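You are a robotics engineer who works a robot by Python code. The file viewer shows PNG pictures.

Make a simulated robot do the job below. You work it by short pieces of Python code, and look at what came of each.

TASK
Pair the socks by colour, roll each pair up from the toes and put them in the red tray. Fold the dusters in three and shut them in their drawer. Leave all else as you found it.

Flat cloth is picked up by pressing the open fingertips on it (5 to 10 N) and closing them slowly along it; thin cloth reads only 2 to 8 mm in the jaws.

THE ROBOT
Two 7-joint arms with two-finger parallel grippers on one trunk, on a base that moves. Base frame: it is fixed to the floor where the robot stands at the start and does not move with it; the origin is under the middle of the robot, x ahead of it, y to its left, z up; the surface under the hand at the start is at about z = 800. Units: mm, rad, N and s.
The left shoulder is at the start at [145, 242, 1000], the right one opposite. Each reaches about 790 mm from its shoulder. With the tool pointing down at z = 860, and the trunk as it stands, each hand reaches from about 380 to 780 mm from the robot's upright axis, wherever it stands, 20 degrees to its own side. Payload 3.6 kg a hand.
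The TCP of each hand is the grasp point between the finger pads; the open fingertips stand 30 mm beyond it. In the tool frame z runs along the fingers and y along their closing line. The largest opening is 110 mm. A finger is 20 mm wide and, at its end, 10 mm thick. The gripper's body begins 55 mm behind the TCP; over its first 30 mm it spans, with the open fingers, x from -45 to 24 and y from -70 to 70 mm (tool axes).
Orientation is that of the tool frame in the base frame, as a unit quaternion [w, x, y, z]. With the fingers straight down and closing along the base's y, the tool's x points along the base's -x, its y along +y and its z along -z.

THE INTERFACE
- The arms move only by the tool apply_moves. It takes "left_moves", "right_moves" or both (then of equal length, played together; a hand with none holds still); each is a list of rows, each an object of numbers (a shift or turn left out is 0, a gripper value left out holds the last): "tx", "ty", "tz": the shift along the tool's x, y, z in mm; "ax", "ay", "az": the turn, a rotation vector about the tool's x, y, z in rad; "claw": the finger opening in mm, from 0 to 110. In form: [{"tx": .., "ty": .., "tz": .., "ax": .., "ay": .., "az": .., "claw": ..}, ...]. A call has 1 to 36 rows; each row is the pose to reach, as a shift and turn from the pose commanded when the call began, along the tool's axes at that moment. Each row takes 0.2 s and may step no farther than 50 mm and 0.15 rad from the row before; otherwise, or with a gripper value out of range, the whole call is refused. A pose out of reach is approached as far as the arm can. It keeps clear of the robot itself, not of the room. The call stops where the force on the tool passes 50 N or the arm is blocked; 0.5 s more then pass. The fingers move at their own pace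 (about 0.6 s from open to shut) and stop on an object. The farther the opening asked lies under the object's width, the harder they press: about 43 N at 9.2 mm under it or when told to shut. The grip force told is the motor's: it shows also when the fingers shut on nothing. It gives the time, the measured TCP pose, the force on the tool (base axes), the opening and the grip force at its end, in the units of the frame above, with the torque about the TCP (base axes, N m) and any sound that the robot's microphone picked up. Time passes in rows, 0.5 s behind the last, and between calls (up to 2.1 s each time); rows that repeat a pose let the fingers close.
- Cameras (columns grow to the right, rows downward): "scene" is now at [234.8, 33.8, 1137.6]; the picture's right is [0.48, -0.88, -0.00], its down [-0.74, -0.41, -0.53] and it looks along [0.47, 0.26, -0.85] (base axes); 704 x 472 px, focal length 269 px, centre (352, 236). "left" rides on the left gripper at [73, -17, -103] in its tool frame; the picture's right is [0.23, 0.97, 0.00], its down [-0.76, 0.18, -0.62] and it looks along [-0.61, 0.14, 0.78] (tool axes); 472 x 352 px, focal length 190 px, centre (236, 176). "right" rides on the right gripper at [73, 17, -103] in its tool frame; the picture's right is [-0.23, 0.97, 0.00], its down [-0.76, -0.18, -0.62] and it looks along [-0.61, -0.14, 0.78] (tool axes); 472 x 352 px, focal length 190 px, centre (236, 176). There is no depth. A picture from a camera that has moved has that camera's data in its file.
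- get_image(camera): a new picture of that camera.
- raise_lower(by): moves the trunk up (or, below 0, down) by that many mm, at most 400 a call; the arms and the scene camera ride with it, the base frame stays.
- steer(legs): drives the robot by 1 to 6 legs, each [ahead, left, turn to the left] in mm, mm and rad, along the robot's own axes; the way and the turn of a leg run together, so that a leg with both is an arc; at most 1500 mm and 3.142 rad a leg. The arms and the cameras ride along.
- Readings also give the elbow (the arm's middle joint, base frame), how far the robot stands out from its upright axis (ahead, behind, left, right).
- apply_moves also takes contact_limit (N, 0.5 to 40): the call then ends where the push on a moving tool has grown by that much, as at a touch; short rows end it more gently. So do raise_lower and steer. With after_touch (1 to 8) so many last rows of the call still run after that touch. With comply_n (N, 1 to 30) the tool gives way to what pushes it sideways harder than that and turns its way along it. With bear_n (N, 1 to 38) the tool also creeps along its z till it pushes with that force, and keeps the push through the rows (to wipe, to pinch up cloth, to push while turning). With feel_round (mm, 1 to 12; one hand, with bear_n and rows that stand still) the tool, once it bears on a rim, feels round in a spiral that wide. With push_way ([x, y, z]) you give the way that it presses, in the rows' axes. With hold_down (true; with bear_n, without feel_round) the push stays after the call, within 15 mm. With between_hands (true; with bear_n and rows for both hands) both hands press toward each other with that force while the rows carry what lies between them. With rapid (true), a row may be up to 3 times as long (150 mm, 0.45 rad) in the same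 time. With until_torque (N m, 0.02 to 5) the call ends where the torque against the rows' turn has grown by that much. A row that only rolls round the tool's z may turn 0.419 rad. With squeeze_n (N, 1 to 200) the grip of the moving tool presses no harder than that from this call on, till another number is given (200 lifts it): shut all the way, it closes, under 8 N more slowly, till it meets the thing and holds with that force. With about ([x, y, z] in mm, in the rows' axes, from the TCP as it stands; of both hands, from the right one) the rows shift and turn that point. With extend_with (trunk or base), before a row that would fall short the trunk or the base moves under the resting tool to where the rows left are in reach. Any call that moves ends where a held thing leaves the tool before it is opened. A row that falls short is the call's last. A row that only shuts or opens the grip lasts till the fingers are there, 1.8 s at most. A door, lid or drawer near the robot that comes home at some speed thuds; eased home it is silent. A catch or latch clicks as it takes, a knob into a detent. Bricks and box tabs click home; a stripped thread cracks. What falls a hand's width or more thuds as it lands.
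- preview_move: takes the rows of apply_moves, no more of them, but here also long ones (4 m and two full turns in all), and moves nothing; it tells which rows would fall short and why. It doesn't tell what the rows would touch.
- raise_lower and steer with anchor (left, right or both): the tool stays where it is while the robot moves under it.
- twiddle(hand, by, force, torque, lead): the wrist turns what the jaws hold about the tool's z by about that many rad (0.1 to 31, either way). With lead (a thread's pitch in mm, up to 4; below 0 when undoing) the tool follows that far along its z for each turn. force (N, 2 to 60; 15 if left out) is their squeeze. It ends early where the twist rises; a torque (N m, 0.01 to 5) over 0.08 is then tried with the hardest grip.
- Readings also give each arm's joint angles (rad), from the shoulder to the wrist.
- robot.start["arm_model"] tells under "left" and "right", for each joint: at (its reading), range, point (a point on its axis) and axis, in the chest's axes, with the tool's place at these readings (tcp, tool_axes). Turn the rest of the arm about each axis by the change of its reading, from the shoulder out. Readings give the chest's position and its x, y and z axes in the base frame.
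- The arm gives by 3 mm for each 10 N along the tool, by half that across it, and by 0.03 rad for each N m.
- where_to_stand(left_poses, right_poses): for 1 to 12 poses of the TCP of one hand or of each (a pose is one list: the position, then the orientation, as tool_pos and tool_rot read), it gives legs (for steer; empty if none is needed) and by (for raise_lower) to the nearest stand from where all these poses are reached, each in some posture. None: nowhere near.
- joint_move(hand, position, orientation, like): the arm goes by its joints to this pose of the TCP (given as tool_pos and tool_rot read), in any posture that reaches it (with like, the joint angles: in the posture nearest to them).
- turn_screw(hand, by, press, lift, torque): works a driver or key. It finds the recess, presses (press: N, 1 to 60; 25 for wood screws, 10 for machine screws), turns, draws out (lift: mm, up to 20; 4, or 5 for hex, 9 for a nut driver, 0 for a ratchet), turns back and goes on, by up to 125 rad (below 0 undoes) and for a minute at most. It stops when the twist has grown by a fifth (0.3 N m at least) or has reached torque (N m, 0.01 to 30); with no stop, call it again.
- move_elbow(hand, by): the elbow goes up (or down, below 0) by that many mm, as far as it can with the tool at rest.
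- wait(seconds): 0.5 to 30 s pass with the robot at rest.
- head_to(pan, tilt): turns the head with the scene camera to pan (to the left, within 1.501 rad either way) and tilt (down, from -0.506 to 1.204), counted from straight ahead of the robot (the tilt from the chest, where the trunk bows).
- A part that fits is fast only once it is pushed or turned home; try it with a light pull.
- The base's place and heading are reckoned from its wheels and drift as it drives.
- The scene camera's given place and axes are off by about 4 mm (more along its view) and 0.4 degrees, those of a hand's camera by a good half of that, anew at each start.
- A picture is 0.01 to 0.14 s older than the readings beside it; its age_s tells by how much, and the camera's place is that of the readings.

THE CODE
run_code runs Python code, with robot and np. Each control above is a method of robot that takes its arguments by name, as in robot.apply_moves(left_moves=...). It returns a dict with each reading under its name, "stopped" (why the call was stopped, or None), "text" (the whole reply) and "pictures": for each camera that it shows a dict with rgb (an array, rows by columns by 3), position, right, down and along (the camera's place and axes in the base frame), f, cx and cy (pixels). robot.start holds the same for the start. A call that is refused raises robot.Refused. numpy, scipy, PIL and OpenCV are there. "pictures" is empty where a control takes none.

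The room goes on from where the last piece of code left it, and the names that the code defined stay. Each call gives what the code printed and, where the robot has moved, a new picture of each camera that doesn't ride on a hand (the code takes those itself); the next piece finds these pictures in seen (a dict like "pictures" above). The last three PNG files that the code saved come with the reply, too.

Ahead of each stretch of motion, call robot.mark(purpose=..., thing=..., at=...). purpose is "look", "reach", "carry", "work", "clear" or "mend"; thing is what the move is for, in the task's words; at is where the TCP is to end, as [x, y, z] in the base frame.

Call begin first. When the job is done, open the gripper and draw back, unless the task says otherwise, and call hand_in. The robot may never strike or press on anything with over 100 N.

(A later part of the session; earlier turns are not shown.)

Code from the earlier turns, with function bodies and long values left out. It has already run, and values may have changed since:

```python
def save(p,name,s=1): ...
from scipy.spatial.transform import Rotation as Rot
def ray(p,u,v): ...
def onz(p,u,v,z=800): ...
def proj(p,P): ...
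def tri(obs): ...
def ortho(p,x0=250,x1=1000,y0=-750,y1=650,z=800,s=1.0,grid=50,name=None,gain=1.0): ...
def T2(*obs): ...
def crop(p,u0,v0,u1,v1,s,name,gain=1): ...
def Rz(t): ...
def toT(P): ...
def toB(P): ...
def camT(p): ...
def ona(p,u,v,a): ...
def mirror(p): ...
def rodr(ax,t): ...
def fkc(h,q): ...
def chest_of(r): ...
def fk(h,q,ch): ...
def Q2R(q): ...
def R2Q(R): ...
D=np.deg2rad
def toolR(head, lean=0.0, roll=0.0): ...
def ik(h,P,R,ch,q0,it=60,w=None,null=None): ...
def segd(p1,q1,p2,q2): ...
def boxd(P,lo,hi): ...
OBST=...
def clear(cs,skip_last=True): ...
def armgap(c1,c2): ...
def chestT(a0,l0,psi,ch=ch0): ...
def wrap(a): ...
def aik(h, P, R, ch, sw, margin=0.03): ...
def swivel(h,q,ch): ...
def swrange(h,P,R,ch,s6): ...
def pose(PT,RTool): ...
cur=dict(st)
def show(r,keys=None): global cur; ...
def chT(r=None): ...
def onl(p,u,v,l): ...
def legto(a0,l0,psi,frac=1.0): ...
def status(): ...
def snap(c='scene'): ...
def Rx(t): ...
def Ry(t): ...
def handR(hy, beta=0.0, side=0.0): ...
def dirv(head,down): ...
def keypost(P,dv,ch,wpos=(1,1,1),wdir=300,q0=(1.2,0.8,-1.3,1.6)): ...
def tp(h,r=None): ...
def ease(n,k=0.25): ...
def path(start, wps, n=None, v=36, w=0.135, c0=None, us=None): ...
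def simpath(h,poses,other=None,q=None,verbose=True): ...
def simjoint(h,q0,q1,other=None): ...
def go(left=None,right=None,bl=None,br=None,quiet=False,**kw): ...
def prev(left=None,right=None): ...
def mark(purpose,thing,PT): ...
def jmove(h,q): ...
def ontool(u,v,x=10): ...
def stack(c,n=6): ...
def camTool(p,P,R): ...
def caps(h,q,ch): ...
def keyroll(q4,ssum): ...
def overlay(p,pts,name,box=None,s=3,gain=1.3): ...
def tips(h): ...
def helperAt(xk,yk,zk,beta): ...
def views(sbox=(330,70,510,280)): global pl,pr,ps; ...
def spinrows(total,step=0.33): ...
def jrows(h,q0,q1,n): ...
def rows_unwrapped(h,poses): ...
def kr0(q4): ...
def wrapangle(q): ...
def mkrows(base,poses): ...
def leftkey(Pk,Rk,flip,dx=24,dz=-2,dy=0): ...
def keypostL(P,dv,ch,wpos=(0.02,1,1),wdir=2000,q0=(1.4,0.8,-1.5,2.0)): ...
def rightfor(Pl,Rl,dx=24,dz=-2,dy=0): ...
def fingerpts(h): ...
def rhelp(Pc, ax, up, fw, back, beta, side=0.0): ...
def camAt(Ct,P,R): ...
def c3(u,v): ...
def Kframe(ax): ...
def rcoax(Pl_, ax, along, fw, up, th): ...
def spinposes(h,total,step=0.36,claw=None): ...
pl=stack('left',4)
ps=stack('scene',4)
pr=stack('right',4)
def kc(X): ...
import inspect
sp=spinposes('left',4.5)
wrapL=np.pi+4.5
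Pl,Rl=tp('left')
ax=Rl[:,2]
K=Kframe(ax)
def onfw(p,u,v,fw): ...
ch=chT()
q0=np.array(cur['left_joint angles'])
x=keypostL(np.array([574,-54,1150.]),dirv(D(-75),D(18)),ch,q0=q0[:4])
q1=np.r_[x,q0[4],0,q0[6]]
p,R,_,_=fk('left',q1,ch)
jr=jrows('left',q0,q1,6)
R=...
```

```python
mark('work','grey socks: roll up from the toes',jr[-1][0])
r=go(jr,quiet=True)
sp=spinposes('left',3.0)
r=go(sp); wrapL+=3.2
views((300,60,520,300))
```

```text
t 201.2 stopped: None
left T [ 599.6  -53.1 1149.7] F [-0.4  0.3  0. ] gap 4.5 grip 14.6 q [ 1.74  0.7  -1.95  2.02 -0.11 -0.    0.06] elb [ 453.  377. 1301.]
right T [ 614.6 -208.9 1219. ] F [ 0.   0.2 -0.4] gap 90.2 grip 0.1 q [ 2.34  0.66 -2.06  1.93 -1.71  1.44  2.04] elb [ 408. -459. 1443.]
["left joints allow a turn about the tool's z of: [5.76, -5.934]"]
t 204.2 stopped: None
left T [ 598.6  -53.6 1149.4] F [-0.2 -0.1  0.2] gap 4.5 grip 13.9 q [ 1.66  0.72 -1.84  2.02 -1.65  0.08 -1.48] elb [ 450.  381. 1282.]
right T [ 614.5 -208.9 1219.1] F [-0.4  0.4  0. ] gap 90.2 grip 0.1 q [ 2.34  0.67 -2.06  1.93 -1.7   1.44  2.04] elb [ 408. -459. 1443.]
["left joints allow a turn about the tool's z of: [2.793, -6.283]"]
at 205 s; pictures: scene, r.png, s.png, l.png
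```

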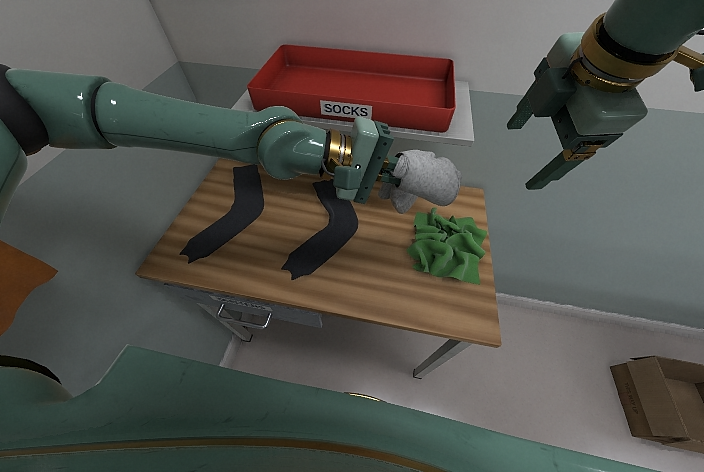

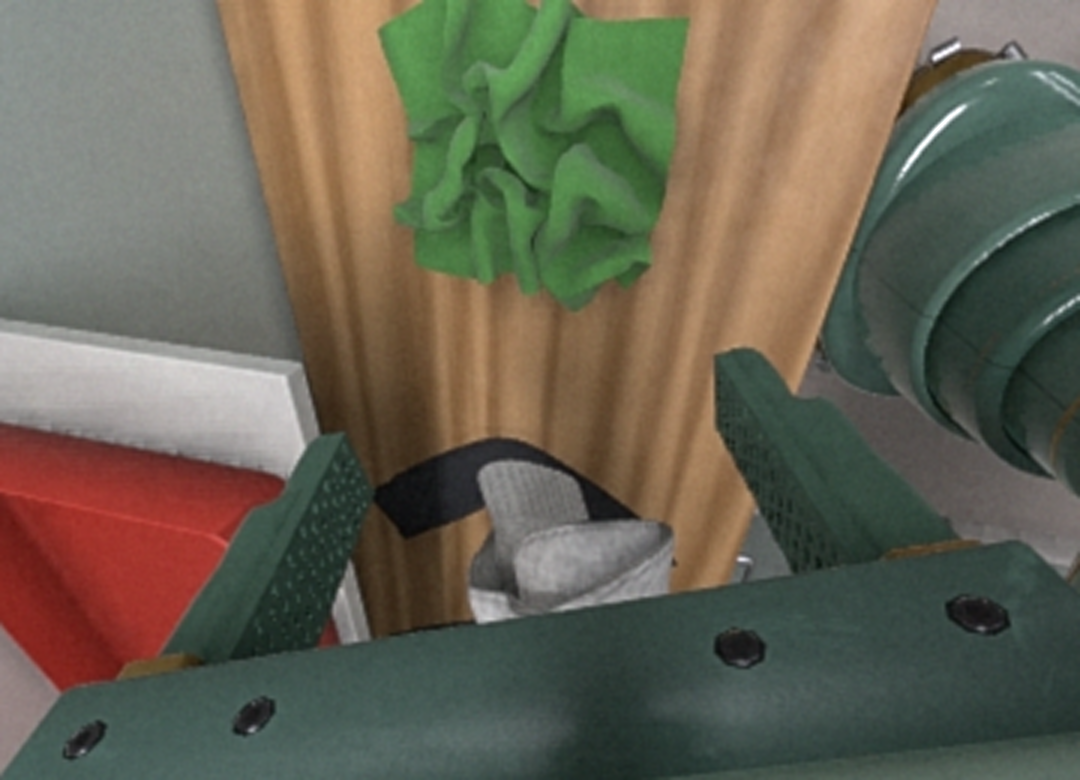

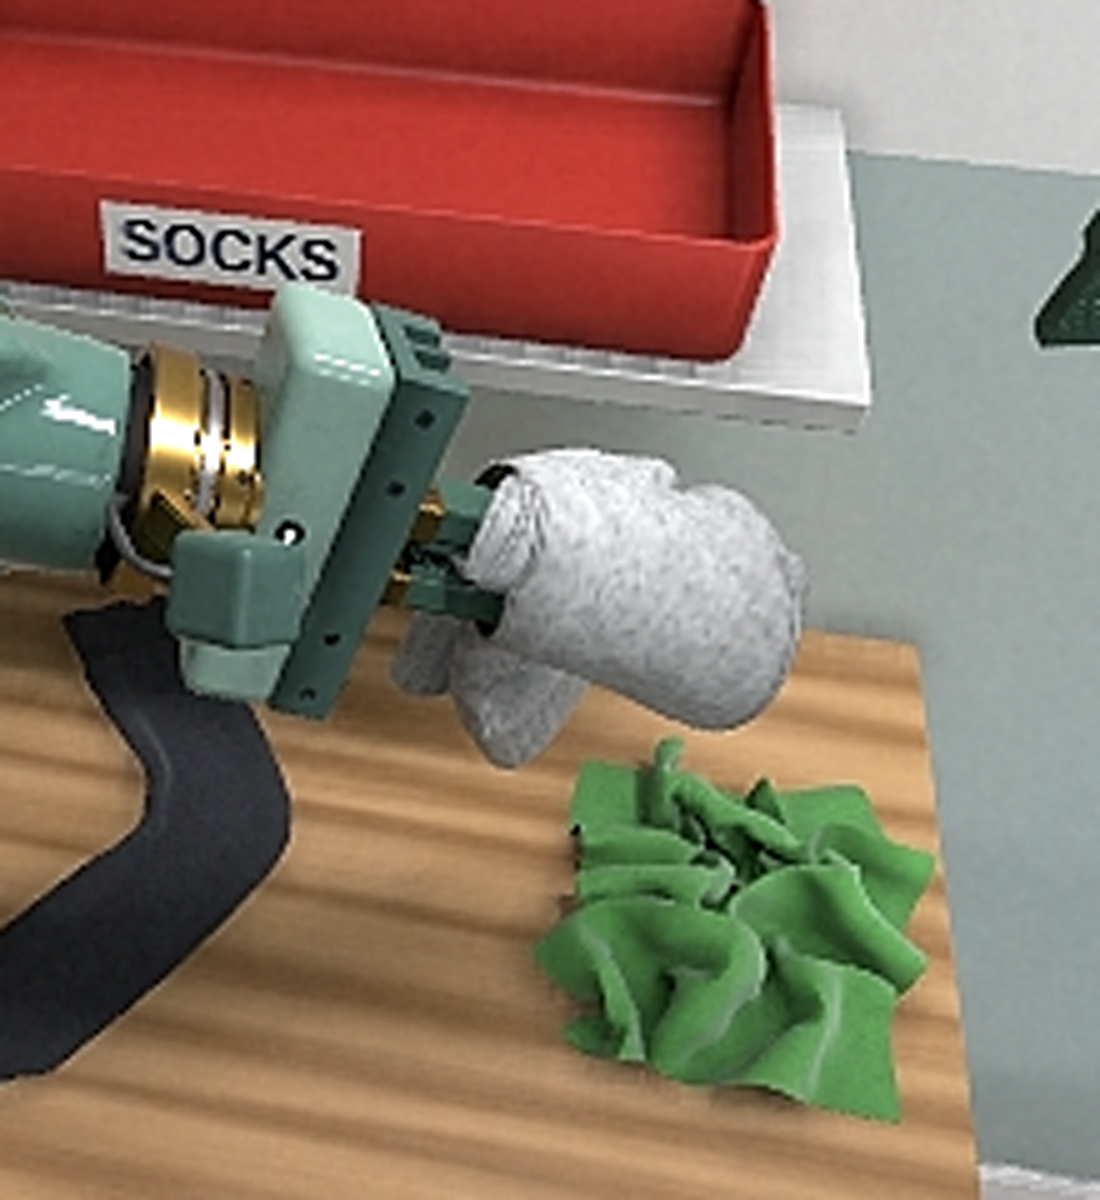

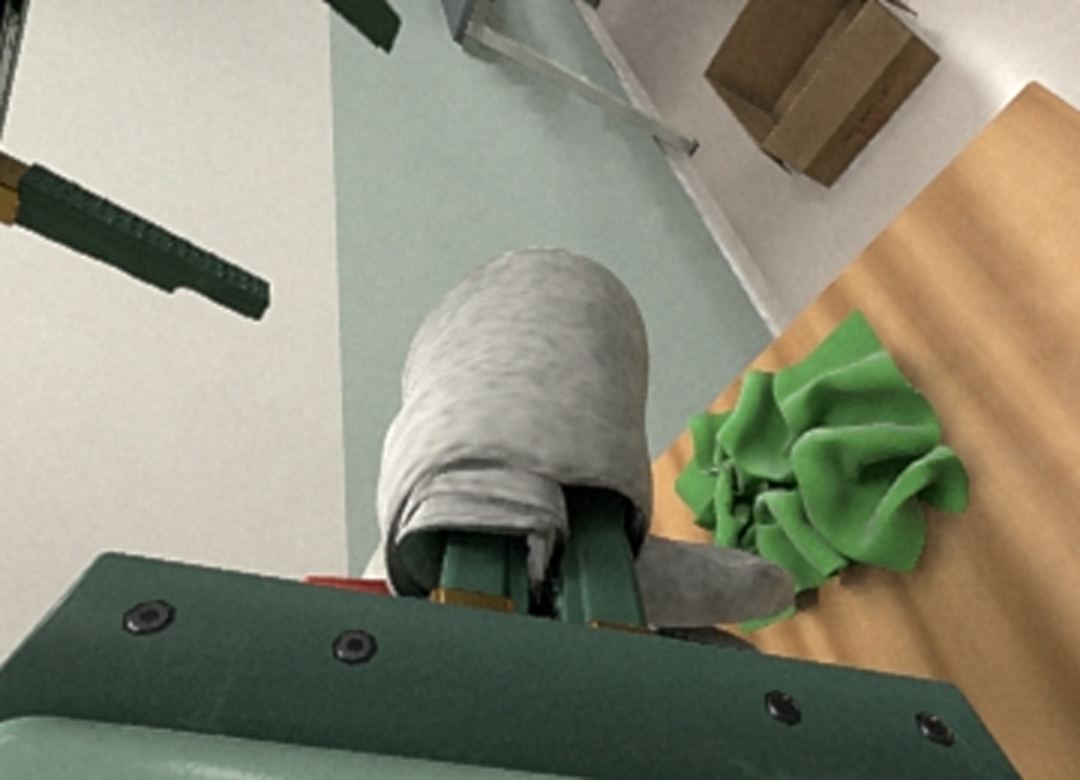

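```python
sp=spinposes('left',2.55)
prev(sp)
r=go(sp); wrapL+=2.55
views((320,100,500,260))
```

```text
preview: every row is in reach
t 207.3 stopped: None
left T [ 600.4  -57.7 1162.5] F [-0.4 -0.1 -0.3] gap 4.3 grip 13.6 q [ 1.66  0.72 -1.85  2.02 -2.64 -0.01 -3.03] elb [ 450.  381. 1282.]
right T [ 614.4 -208.9 1219. ] F [-0.2  0.3 -0.1] gap 90.2 grip 0.1 q [ 2.34  0.67 -2.06  1.93 -1.7   1.44  2.04] elb [ 408. -459. 1443.]
["left joints allow a turn about the tool's z of: [0.175, -6.283]"]
at 208 s; pictures: scene, r.png, s.png, l.png
```

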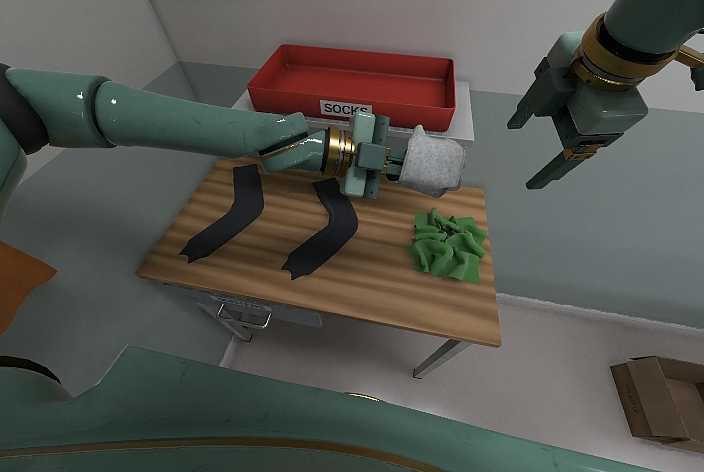

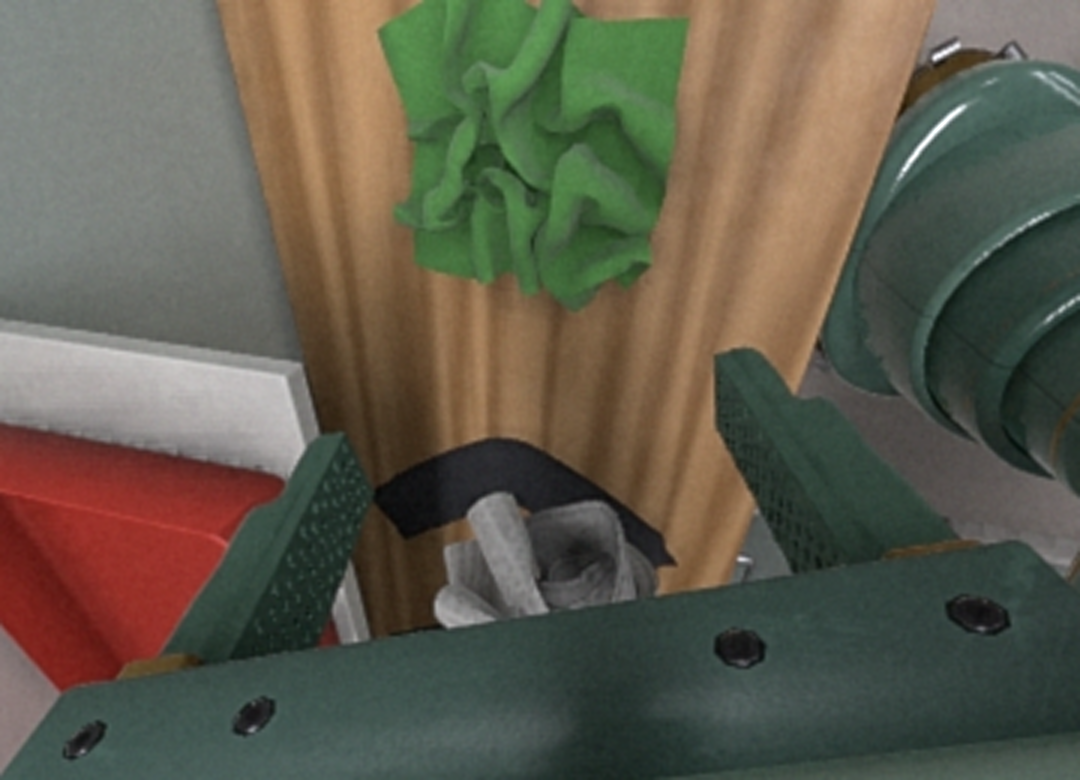

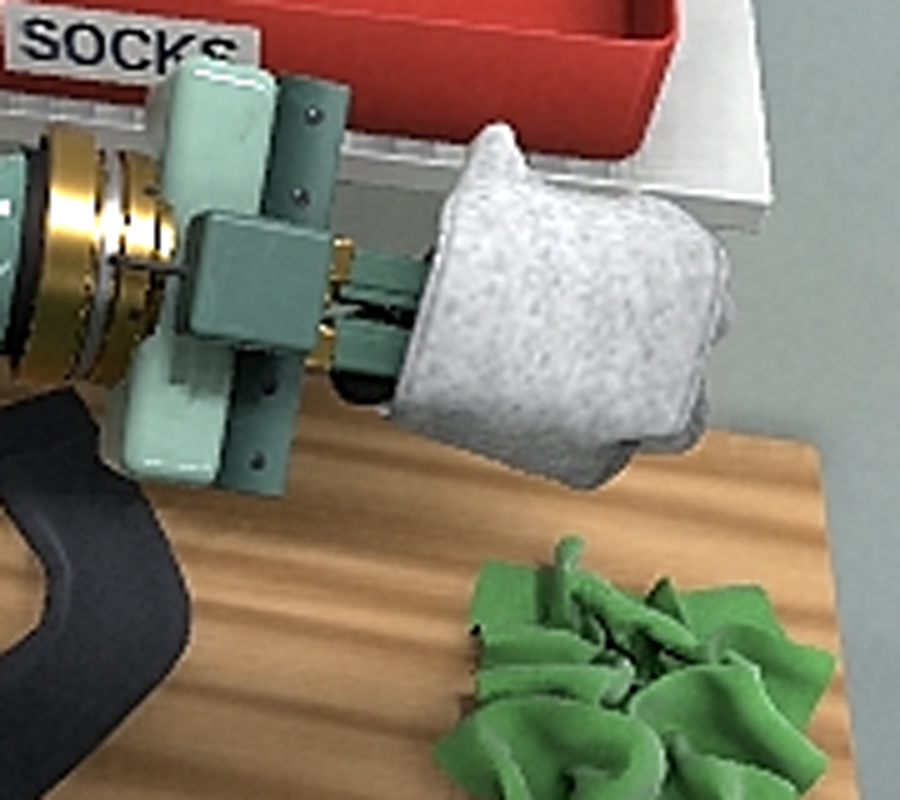

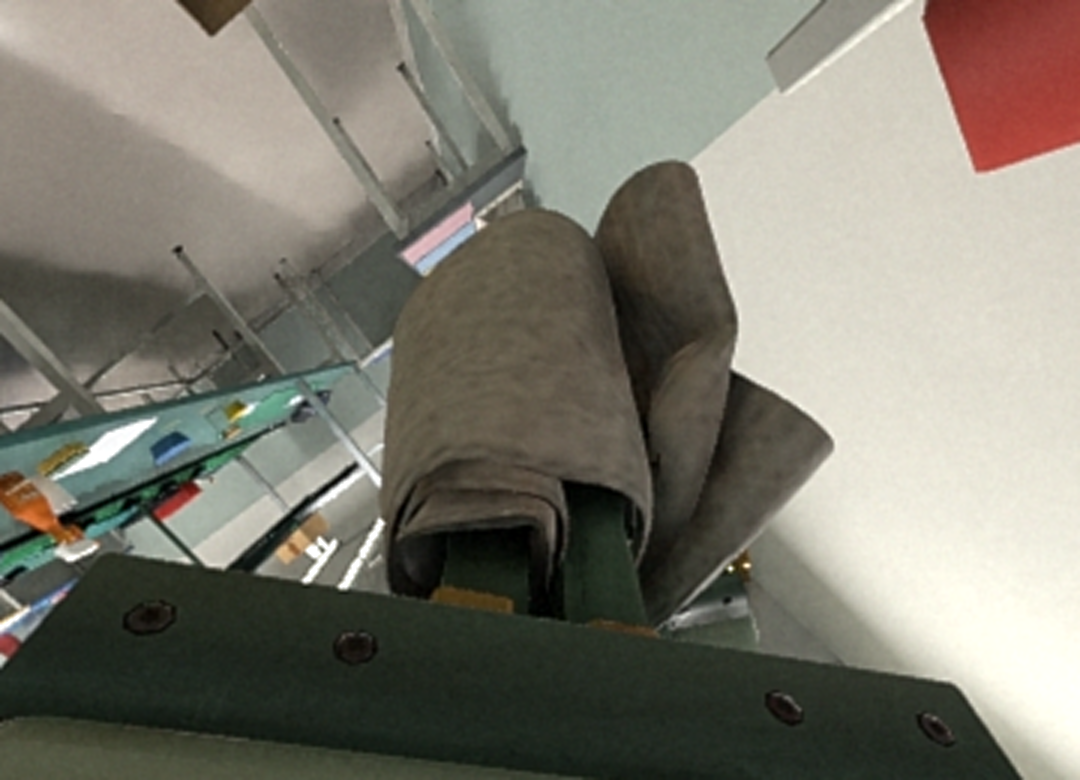

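```python
Pl,Rl=tp('left'); ax=Rl[:,2]; K=Kframe(ax); print(Pl,ax)
cs_,cr_,cl_=camT(ps),camT(pr),camT(pl)
S=lambda u,v:(cs_,320+u/5,100+v/5); Rr_=lambda u,v:(cr_,60+u/3,v/3); L=lambda u,v:(cl_,60+u/3,v/3)
for nm,o in dict(spike=[S(500,125),Rr_(435,605),L(833,440)],outcuff=[Rr_(490,495),L(675,162)],heel=[Rr_(600,502),L(530,210),S(690,445)]).items():
    X,e=tri(o); print(nm,kc(X),np.round(e,1))
ring=lambda al,rad,c=(0,0):[Pl+K@[al,c[0]+rad*np.cos(t),c[1]+rad*np.sin(t)] for t in np.linspace(0,6.28,24)]
pts=ring(47,30)+[Pl+K@[a_,0,0] for a_ in range(-30,91,10)]
overlay(pr,pts,'r.png',(160,130,330,230),6,1.3)
overlay(ps,pts,'s.png',(370,110,490,210),8,1.2)
overlay(pl,pts,'l.png',(150,30,370,230),4,1.5)
```

```text
[ 600.41772577  -57.68712667 1162.5       ] [ 0.25123622 -0.93766117 -0.24014972]
spike [24.9 66.  23.6] [13.  26.7 16.9]
outcuff [ 80.   54.4 -28.1] [12.8 12.8]
heel [ 87.9   5.4 -31.7] [18.8 20.8  8.5]
at 208 s; pictures: r.png, s.png, l.png
```

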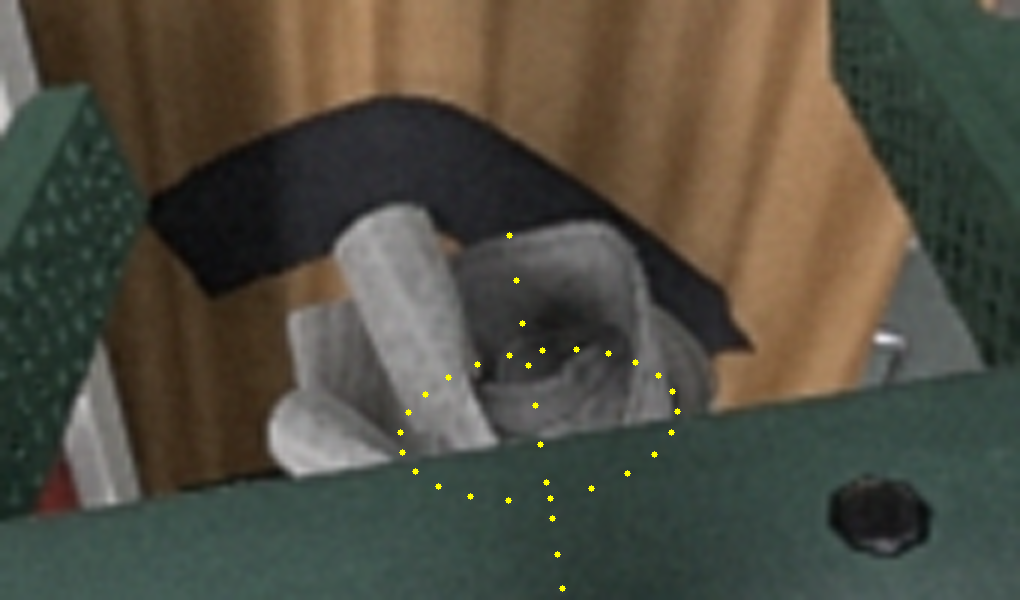

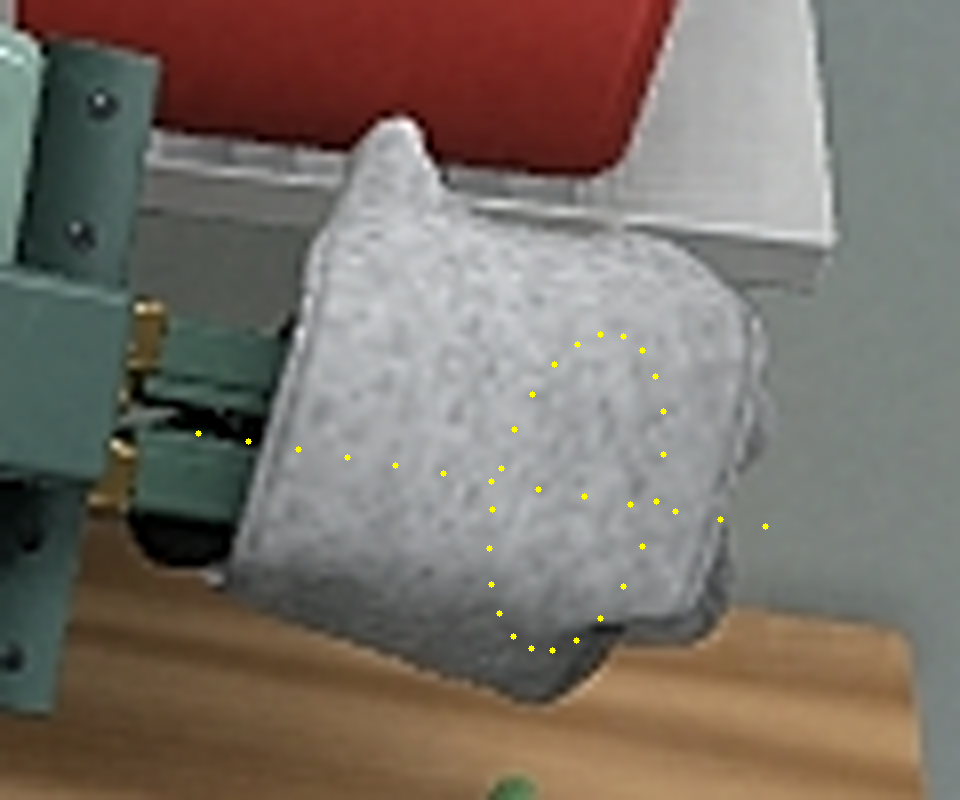

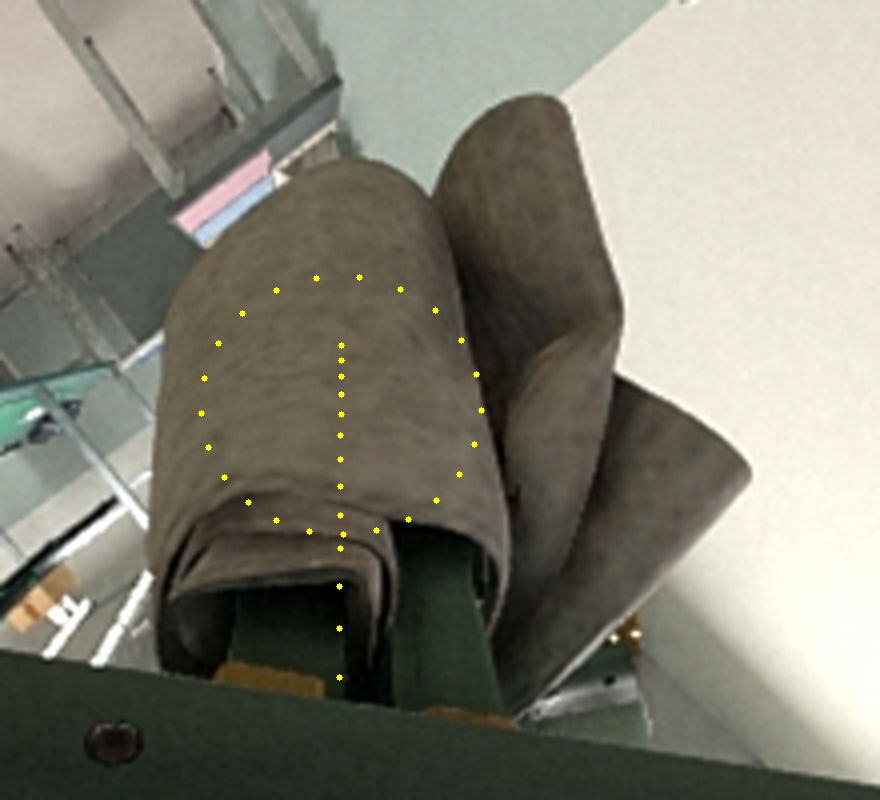

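```python
print(kc(tp('right')[0]), (K.T@Rl).round(2))
for b in (0,8,15):
    wa=rhelp(Pl+ax*62,ax,62,4,0,D(b)); wb=rhelp(Pl+ax*48,ax,0,4,0,D(b))
    gr=path(tp('right'),[(*wa,110),(*wb,110)],c0=90)
    q=simpath('right',gr)
print(robot.start['arm_model']['right'] if False else [j['range'] for j in robot.start['arm_model']['right']['joints']] if 'joints' in robot.start['arm_model']['right'] else robot.start['arm_model']['right'])
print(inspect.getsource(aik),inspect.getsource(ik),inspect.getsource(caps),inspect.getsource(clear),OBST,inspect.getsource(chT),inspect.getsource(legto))
```

```text
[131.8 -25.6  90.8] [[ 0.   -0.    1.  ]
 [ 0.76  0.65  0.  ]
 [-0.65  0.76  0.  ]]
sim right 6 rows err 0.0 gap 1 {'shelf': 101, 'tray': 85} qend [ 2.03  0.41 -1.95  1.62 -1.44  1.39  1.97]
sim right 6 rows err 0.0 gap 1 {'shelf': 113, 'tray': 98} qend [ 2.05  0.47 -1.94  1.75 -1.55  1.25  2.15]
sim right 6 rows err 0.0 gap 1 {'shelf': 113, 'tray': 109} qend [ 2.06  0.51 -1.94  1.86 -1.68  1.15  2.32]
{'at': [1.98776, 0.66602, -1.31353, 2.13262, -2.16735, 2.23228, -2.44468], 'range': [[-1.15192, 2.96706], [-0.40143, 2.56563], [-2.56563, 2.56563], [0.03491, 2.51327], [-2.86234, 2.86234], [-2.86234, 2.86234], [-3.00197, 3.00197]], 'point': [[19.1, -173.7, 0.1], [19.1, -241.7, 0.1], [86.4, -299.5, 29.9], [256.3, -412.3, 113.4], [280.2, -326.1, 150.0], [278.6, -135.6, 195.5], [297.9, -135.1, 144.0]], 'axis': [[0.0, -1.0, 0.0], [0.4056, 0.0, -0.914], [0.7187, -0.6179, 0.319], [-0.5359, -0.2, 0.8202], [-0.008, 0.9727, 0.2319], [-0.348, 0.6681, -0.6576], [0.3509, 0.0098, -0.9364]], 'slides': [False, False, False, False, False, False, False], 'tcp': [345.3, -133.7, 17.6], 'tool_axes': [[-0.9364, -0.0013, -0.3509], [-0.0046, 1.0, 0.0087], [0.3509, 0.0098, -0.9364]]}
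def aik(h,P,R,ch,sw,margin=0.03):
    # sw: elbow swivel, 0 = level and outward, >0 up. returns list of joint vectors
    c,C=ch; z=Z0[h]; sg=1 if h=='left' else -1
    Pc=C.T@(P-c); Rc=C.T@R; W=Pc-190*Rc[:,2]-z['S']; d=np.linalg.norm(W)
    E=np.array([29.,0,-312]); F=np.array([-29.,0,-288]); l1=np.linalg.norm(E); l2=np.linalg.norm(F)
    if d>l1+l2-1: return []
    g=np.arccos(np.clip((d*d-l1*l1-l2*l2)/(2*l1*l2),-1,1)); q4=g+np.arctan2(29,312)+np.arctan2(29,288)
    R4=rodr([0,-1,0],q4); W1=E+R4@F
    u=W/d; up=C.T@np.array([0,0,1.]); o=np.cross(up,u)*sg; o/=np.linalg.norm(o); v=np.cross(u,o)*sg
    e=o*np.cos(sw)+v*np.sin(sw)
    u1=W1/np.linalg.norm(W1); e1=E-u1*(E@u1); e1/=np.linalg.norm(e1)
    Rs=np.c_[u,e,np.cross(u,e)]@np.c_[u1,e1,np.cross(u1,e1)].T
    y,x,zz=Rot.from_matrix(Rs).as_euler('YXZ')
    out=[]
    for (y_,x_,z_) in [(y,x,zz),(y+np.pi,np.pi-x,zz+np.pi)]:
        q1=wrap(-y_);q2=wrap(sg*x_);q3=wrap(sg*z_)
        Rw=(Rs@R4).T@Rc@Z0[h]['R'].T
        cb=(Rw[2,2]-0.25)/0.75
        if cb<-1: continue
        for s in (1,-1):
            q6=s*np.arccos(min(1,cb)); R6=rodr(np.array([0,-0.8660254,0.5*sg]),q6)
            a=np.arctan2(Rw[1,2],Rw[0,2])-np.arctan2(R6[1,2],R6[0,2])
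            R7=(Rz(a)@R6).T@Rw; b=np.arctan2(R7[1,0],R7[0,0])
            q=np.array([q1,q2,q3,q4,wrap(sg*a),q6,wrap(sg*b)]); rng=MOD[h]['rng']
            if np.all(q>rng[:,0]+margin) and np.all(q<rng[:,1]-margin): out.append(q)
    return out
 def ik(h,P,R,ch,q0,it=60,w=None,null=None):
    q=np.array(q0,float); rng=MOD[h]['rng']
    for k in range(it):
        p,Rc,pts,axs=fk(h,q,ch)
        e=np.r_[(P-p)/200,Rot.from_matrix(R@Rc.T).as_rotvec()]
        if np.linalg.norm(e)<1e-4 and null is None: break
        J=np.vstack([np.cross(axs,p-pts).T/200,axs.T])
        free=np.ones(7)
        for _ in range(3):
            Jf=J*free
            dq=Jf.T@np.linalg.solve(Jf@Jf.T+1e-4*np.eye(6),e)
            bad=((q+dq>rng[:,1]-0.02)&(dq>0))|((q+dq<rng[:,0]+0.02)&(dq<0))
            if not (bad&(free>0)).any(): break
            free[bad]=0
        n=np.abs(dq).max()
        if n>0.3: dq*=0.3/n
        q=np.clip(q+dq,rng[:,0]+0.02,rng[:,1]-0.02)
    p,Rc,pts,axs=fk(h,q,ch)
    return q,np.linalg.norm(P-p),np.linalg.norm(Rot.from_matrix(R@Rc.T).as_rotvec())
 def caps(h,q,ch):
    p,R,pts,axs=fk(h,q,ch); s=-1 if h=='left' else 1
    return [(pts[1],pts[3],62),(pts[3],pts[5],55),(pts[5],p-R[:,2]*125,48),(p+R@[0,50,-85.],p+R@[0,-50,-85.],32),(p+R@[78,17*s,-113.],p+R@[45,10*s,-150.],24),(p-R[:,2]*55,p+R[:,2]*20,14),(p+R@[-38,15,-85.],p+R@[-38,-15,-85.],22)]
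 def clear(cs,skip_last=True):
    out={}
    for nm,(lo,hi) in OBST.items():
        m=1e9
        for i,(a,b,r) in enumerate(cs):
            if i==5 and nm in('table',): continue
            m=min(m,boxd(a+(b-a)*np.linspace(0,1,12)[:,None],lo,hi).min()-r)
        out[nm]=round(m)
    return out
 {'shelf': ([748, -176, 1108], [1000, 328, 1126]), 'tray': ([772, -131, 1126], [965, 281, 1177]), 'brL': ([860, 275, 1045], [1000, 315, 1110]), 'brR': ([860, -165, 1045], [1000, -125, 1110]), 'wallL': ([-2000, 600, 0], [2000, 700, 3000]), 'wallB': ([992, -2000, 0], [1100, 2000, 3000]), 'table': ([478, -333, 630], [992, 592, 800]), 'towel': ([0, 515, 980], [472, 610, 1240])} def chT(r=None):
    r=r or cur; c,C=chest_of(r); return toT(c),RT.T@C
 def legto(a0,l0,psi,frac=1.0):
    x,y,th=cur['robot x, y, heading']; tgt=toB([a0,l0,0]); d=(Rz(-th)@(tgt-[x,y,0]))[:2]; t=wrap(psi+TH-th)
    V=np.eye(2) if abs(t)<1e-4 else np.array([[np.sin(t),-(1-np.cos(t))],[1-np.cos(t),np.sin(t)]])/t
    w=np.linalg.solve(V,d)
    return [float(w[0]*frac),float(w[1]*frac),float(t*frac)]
at 208 s; pictures: none, as the robot has not moved
```

```python
wa=rhelp(Pl+ax*66,ax,58,4,0,D(5)); wb=rhelp(Pl+ax*50,ax,-1,4,0,D(5))
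gr=path(tp('right'),[(*wa,110),(*wb,110)],c0=90,v=26)
mark('reach','grey sock roll',wb[0])
prev(None,gr)
r=go(None,gr)
pr=snap('right'); ps=snap('scene'); pl=snap('left')
overlay(pr,[],'r.png',(60,0,420,260),3,1.2); overlay(ps,[],'s.png',(340,60,520,240),5,1.3); overlay(pl,[],'l.png',(60,0,420,260),3,1.4)
```

```text
preview: every row is in reach
t 209.4 stopped: None
left T [ 600.4  -57.7 1162.7] F [-0.3 -0.4 -0.1] gap 4.3 grip 13.7 q [ 1.66  0.72 -1.85  2.01 -2.64 -0.01 -3.03] elb [ 450.  381. 1282.]
right T [ 616.7 -103.  1149.3] F [-0.3  0.5 -0.4] gap 110.1 grip 0.1 q [ 2.04  0.45 -1.95  1.71 -1.5   1.3   2.08] elb [ 473. -398. 1391.]
["right joints allow a turn about the tool's z of: [0.873, -5.061]"]
at 209 s; pictures: scene, r.png, s.png, l.png
```

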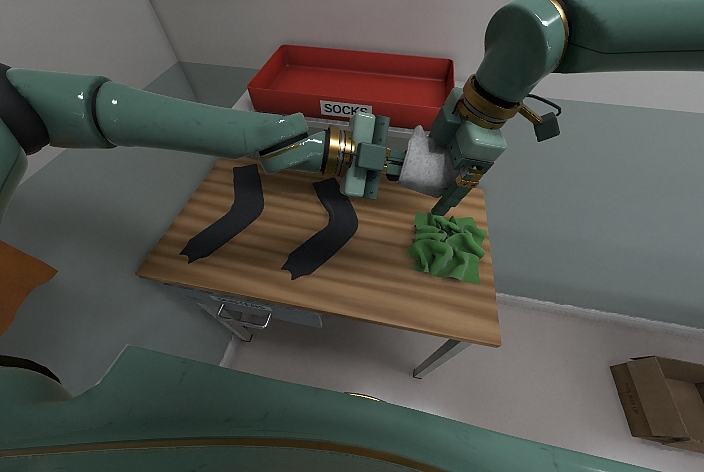

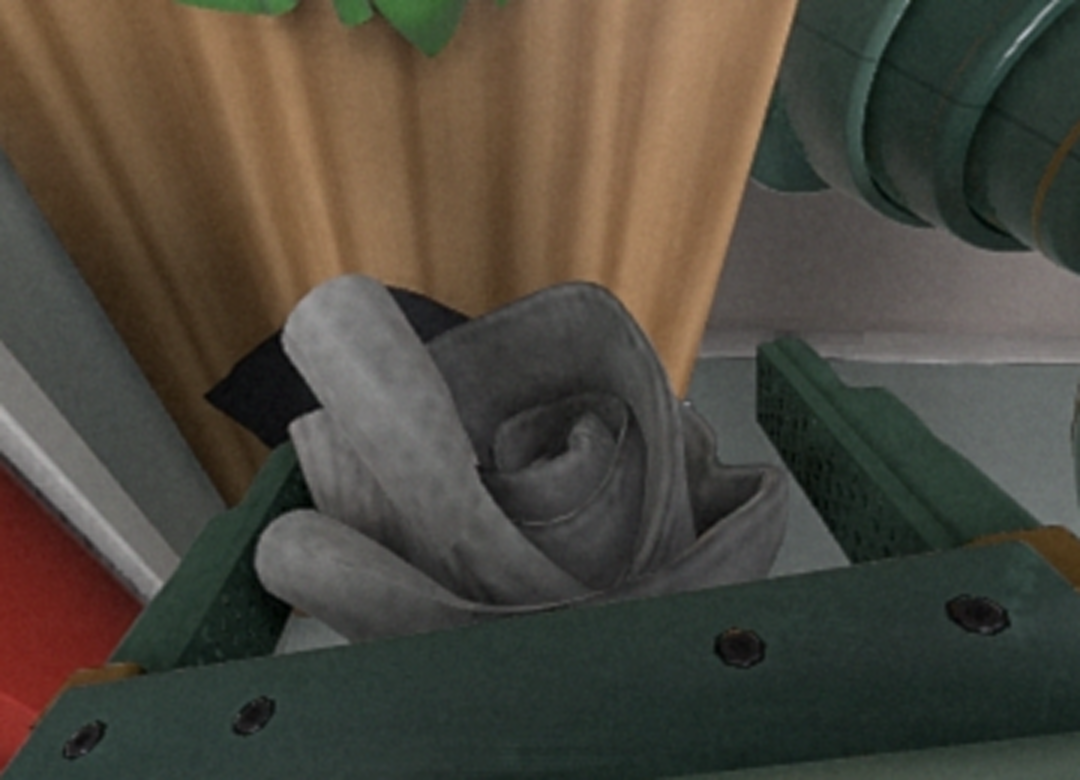

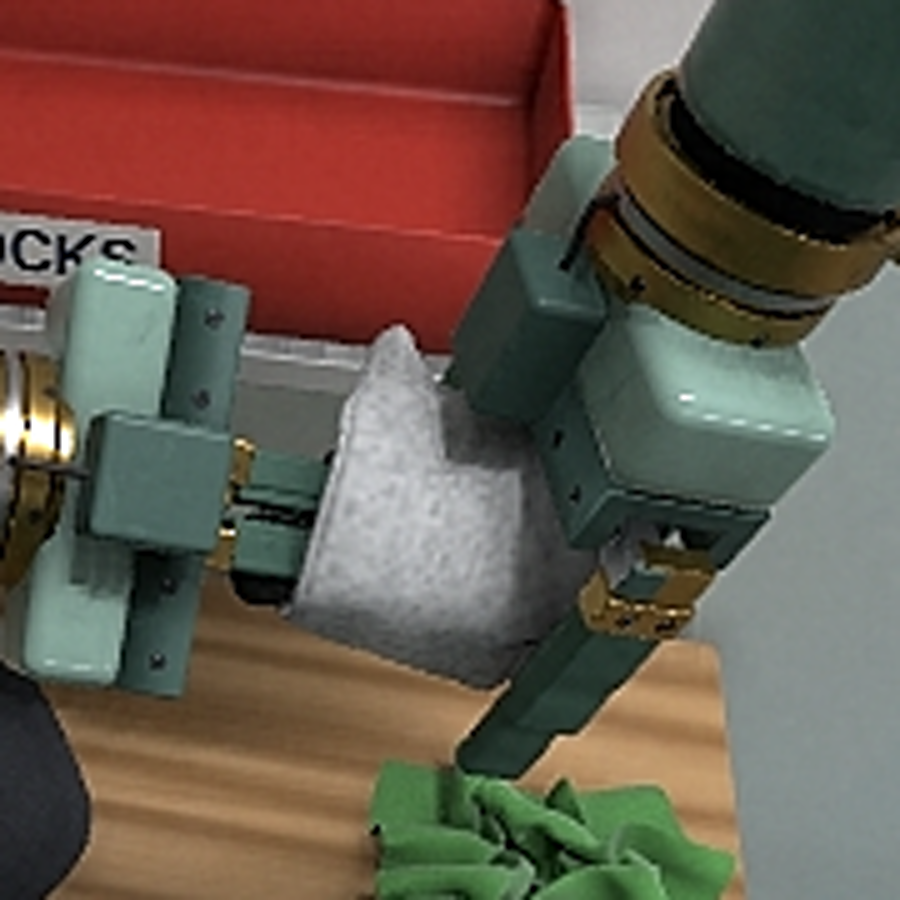

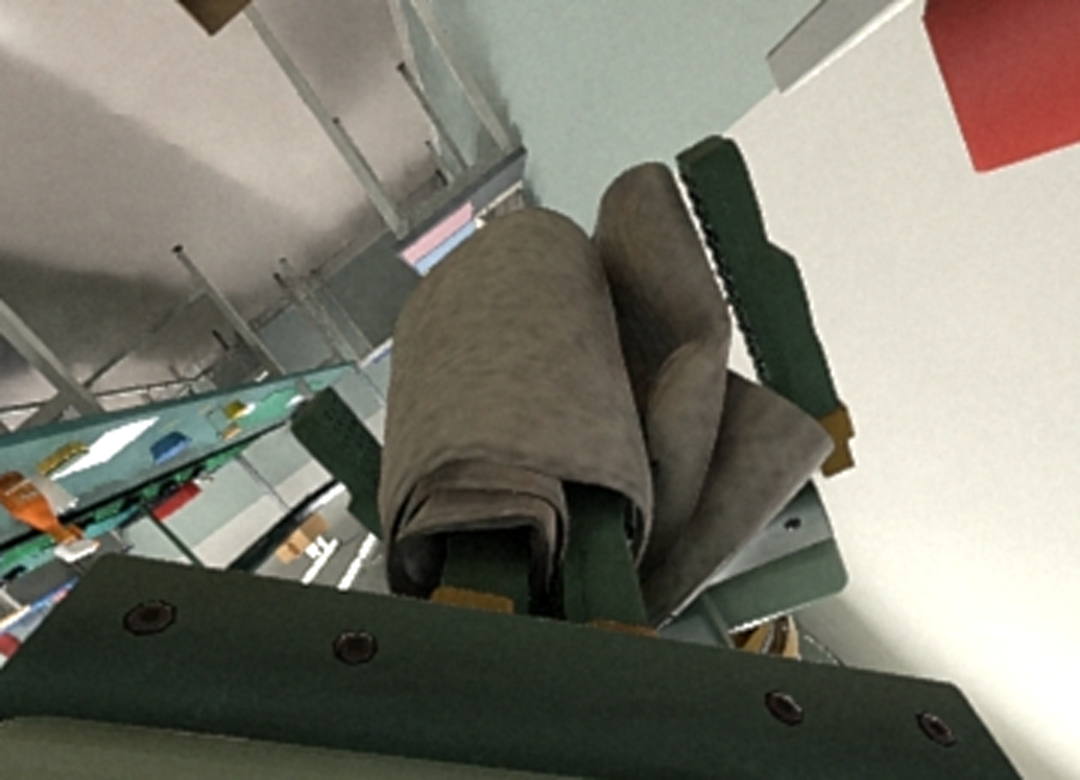

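```python
r=robot.apply_moves(right_moves=[dict(claw=20)],squeeze_n=8); show(r)
pr=snap('right'); ps=snap('scene'); pl=snap('left')
overlay(pr,[],'r.png',(60,0,420,260),3,1.4); overlay(ps,[],'s.png',(340,60,520,240),5,1.3); overlay(pl,[],'l.png',(60,0,420,260),3,1.4)
```

```text
t 214.9 stopped: None
left T [ 601.9  -55.6 1163.3] F [3.  3.6 0.5] gap 4.2 grip 13.4 q [ 1.66  0.73 -1.85  2.01 -2.64 -0.01 -3.03] elb [ 450.  382. 1282.]
right T [ 615.6 -103.2 1149.2] F [-3.3 -3.1 -0.6] gap 34.1 grip 5.3 q [ 2.04  0.45 -1.95  1.71 -1.5   1.3   2.08] elb [ 473. -399. 1390.]
["right joints allow a turn about the tool's z of: [0.873, -5.061]"]
at 216 s; pictures: scene, r.png, s.png, l.png
```

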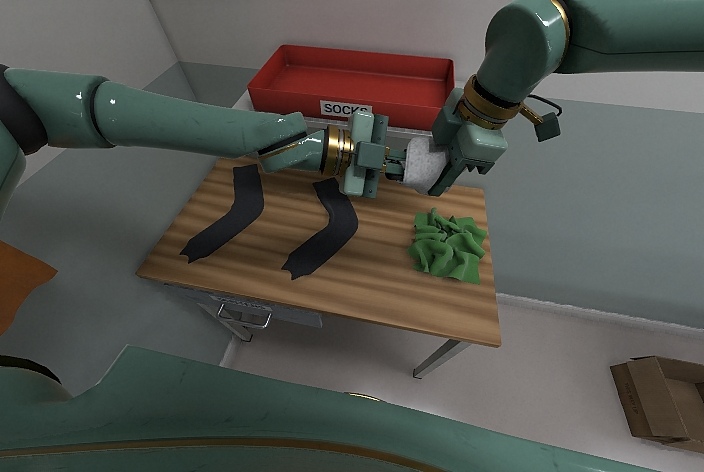

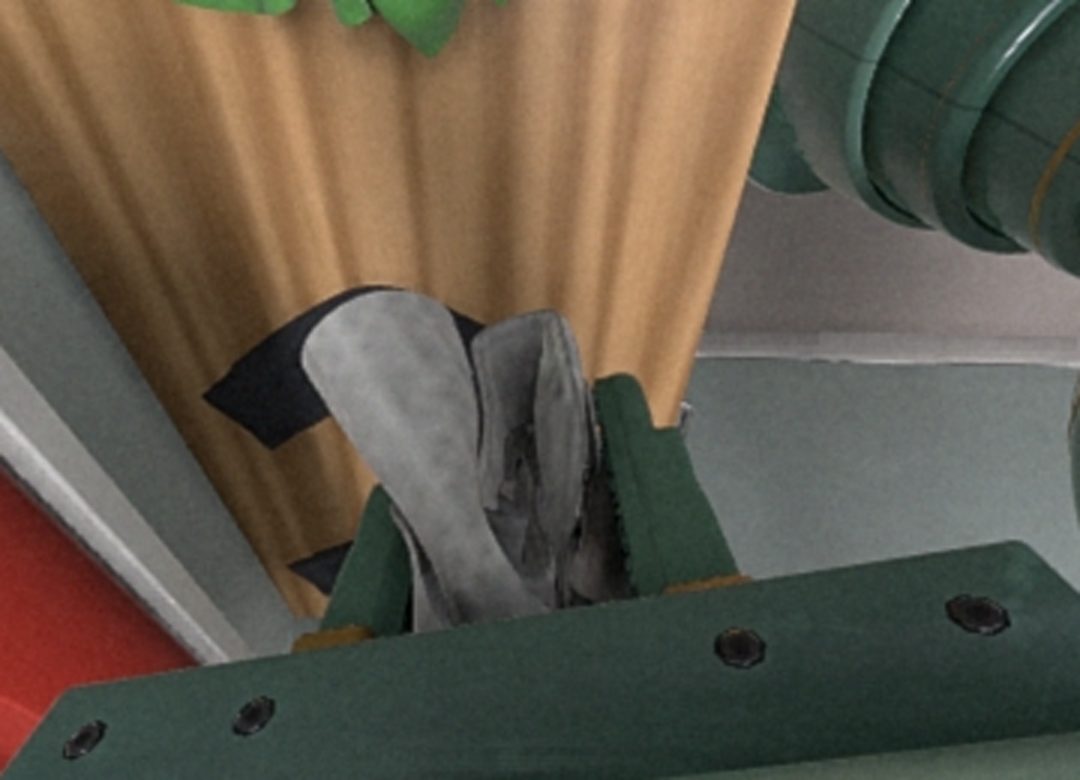

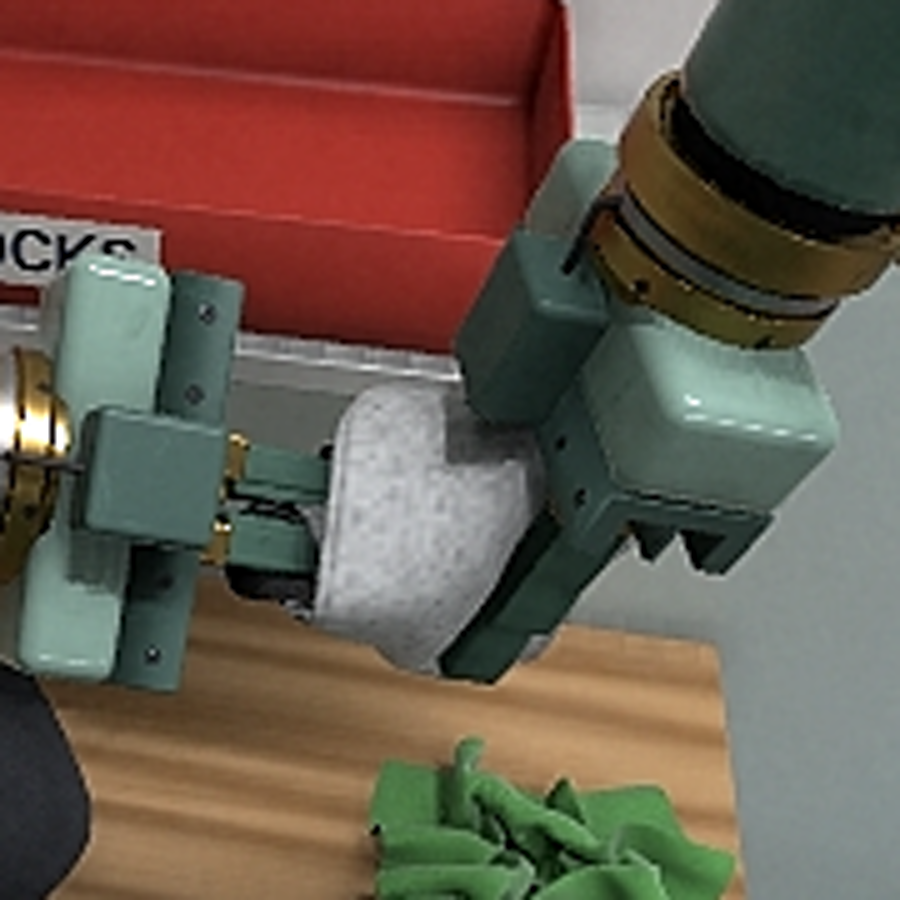

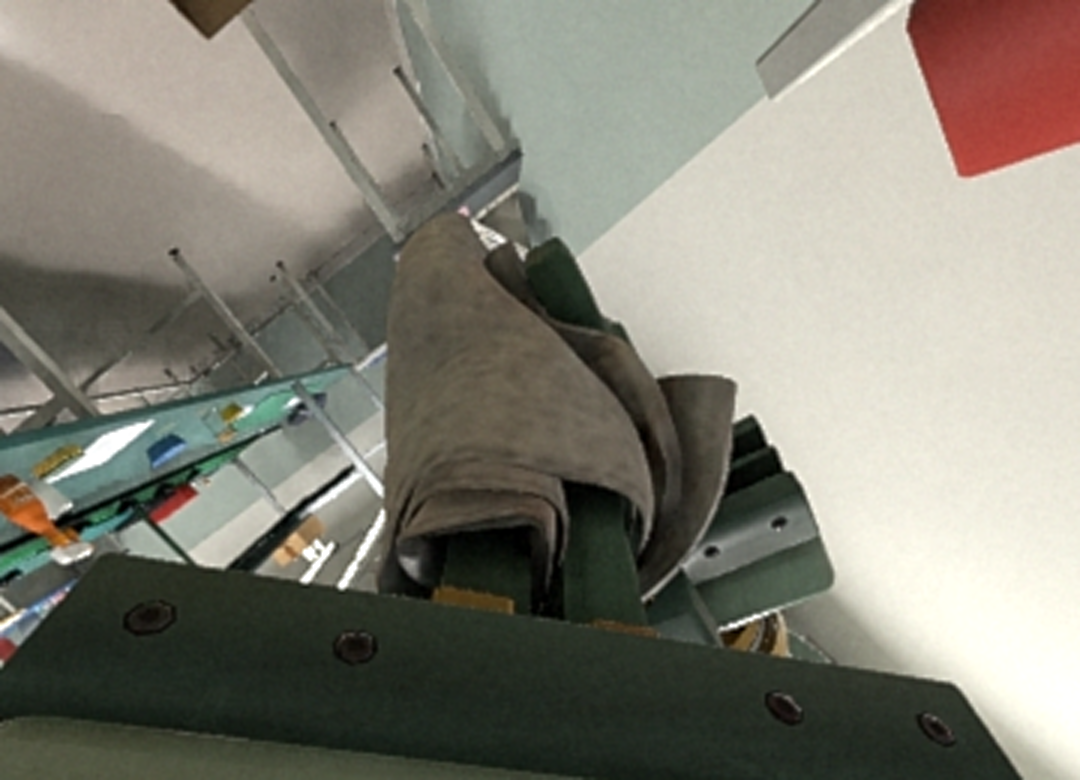

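```python
Pl0,Rl0=tp('left'); Pr0,Rr0=tp('right')
s=ease(9)
gl=[(Pl0,Rl0,9),(Pl0,Rl0,9)]+[(Pl0-ax*36*x,Rl0,9) for x in s]
gr=[(Pr0,Rr0,None)]*2+[(Pr0+ax*36*x,Rr0,None) for x in s]
simpath('left',gl); prev(gl,gr)
mark('clear','grey sock roll: slip it off the left fingers',gl[-1][0])
r=go(gl,gr)
pr=snap('right'); ps=snap('scene'); pl=snap('left')
overlay(pr,[],'r.png',(60,0,420,260),3,1.4); overlay(ps,[],'s.png',(340,60,520,240),5,1.3); overlay(pl,[],'l.png',(60,0,420,260),3,1.4)
```

```text
sim left 11 rows err 0.0 gap 3 {'shelf': 109, 'towel': 59} qend [ 1.74  0.83 -1.92  2.08 -2.67 -0.07 -2.96]
preview: every row is in reach
t 220.7 stopped: stopped in row 8 (right hand): the held thing left the tool; the commanded pose is now the measured one
left T [ 595.   -38.2 1167.9] F [-0.3 -0.4 -0.2] gap 8.2 grip 0.1 q [ 1.7   0.78 -1.89  2.06 -2.64 -0.04 -3.02] elb [ 438.  396. 1291.]
right T [ 621.3 -121.3 1144.5] F [0.  0.6 0. ] gap 20.2 grip 0.1 q [ 2.04  0.49 -1.96  1.71 -1.51  1.3   2.04] elb [ 469. -411. 1387.]
["left joints allow a turn about the tool's z of: [0.175, -6.283]", "right joints allow a turn about the tool's z of: [1.047, -4.887]", 'stopped in row 8 (right hand): the held thing left the tool; the commanded pose is now the measured one']
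at 221 s; pictures: scene, r.png, s.png, l.png
```

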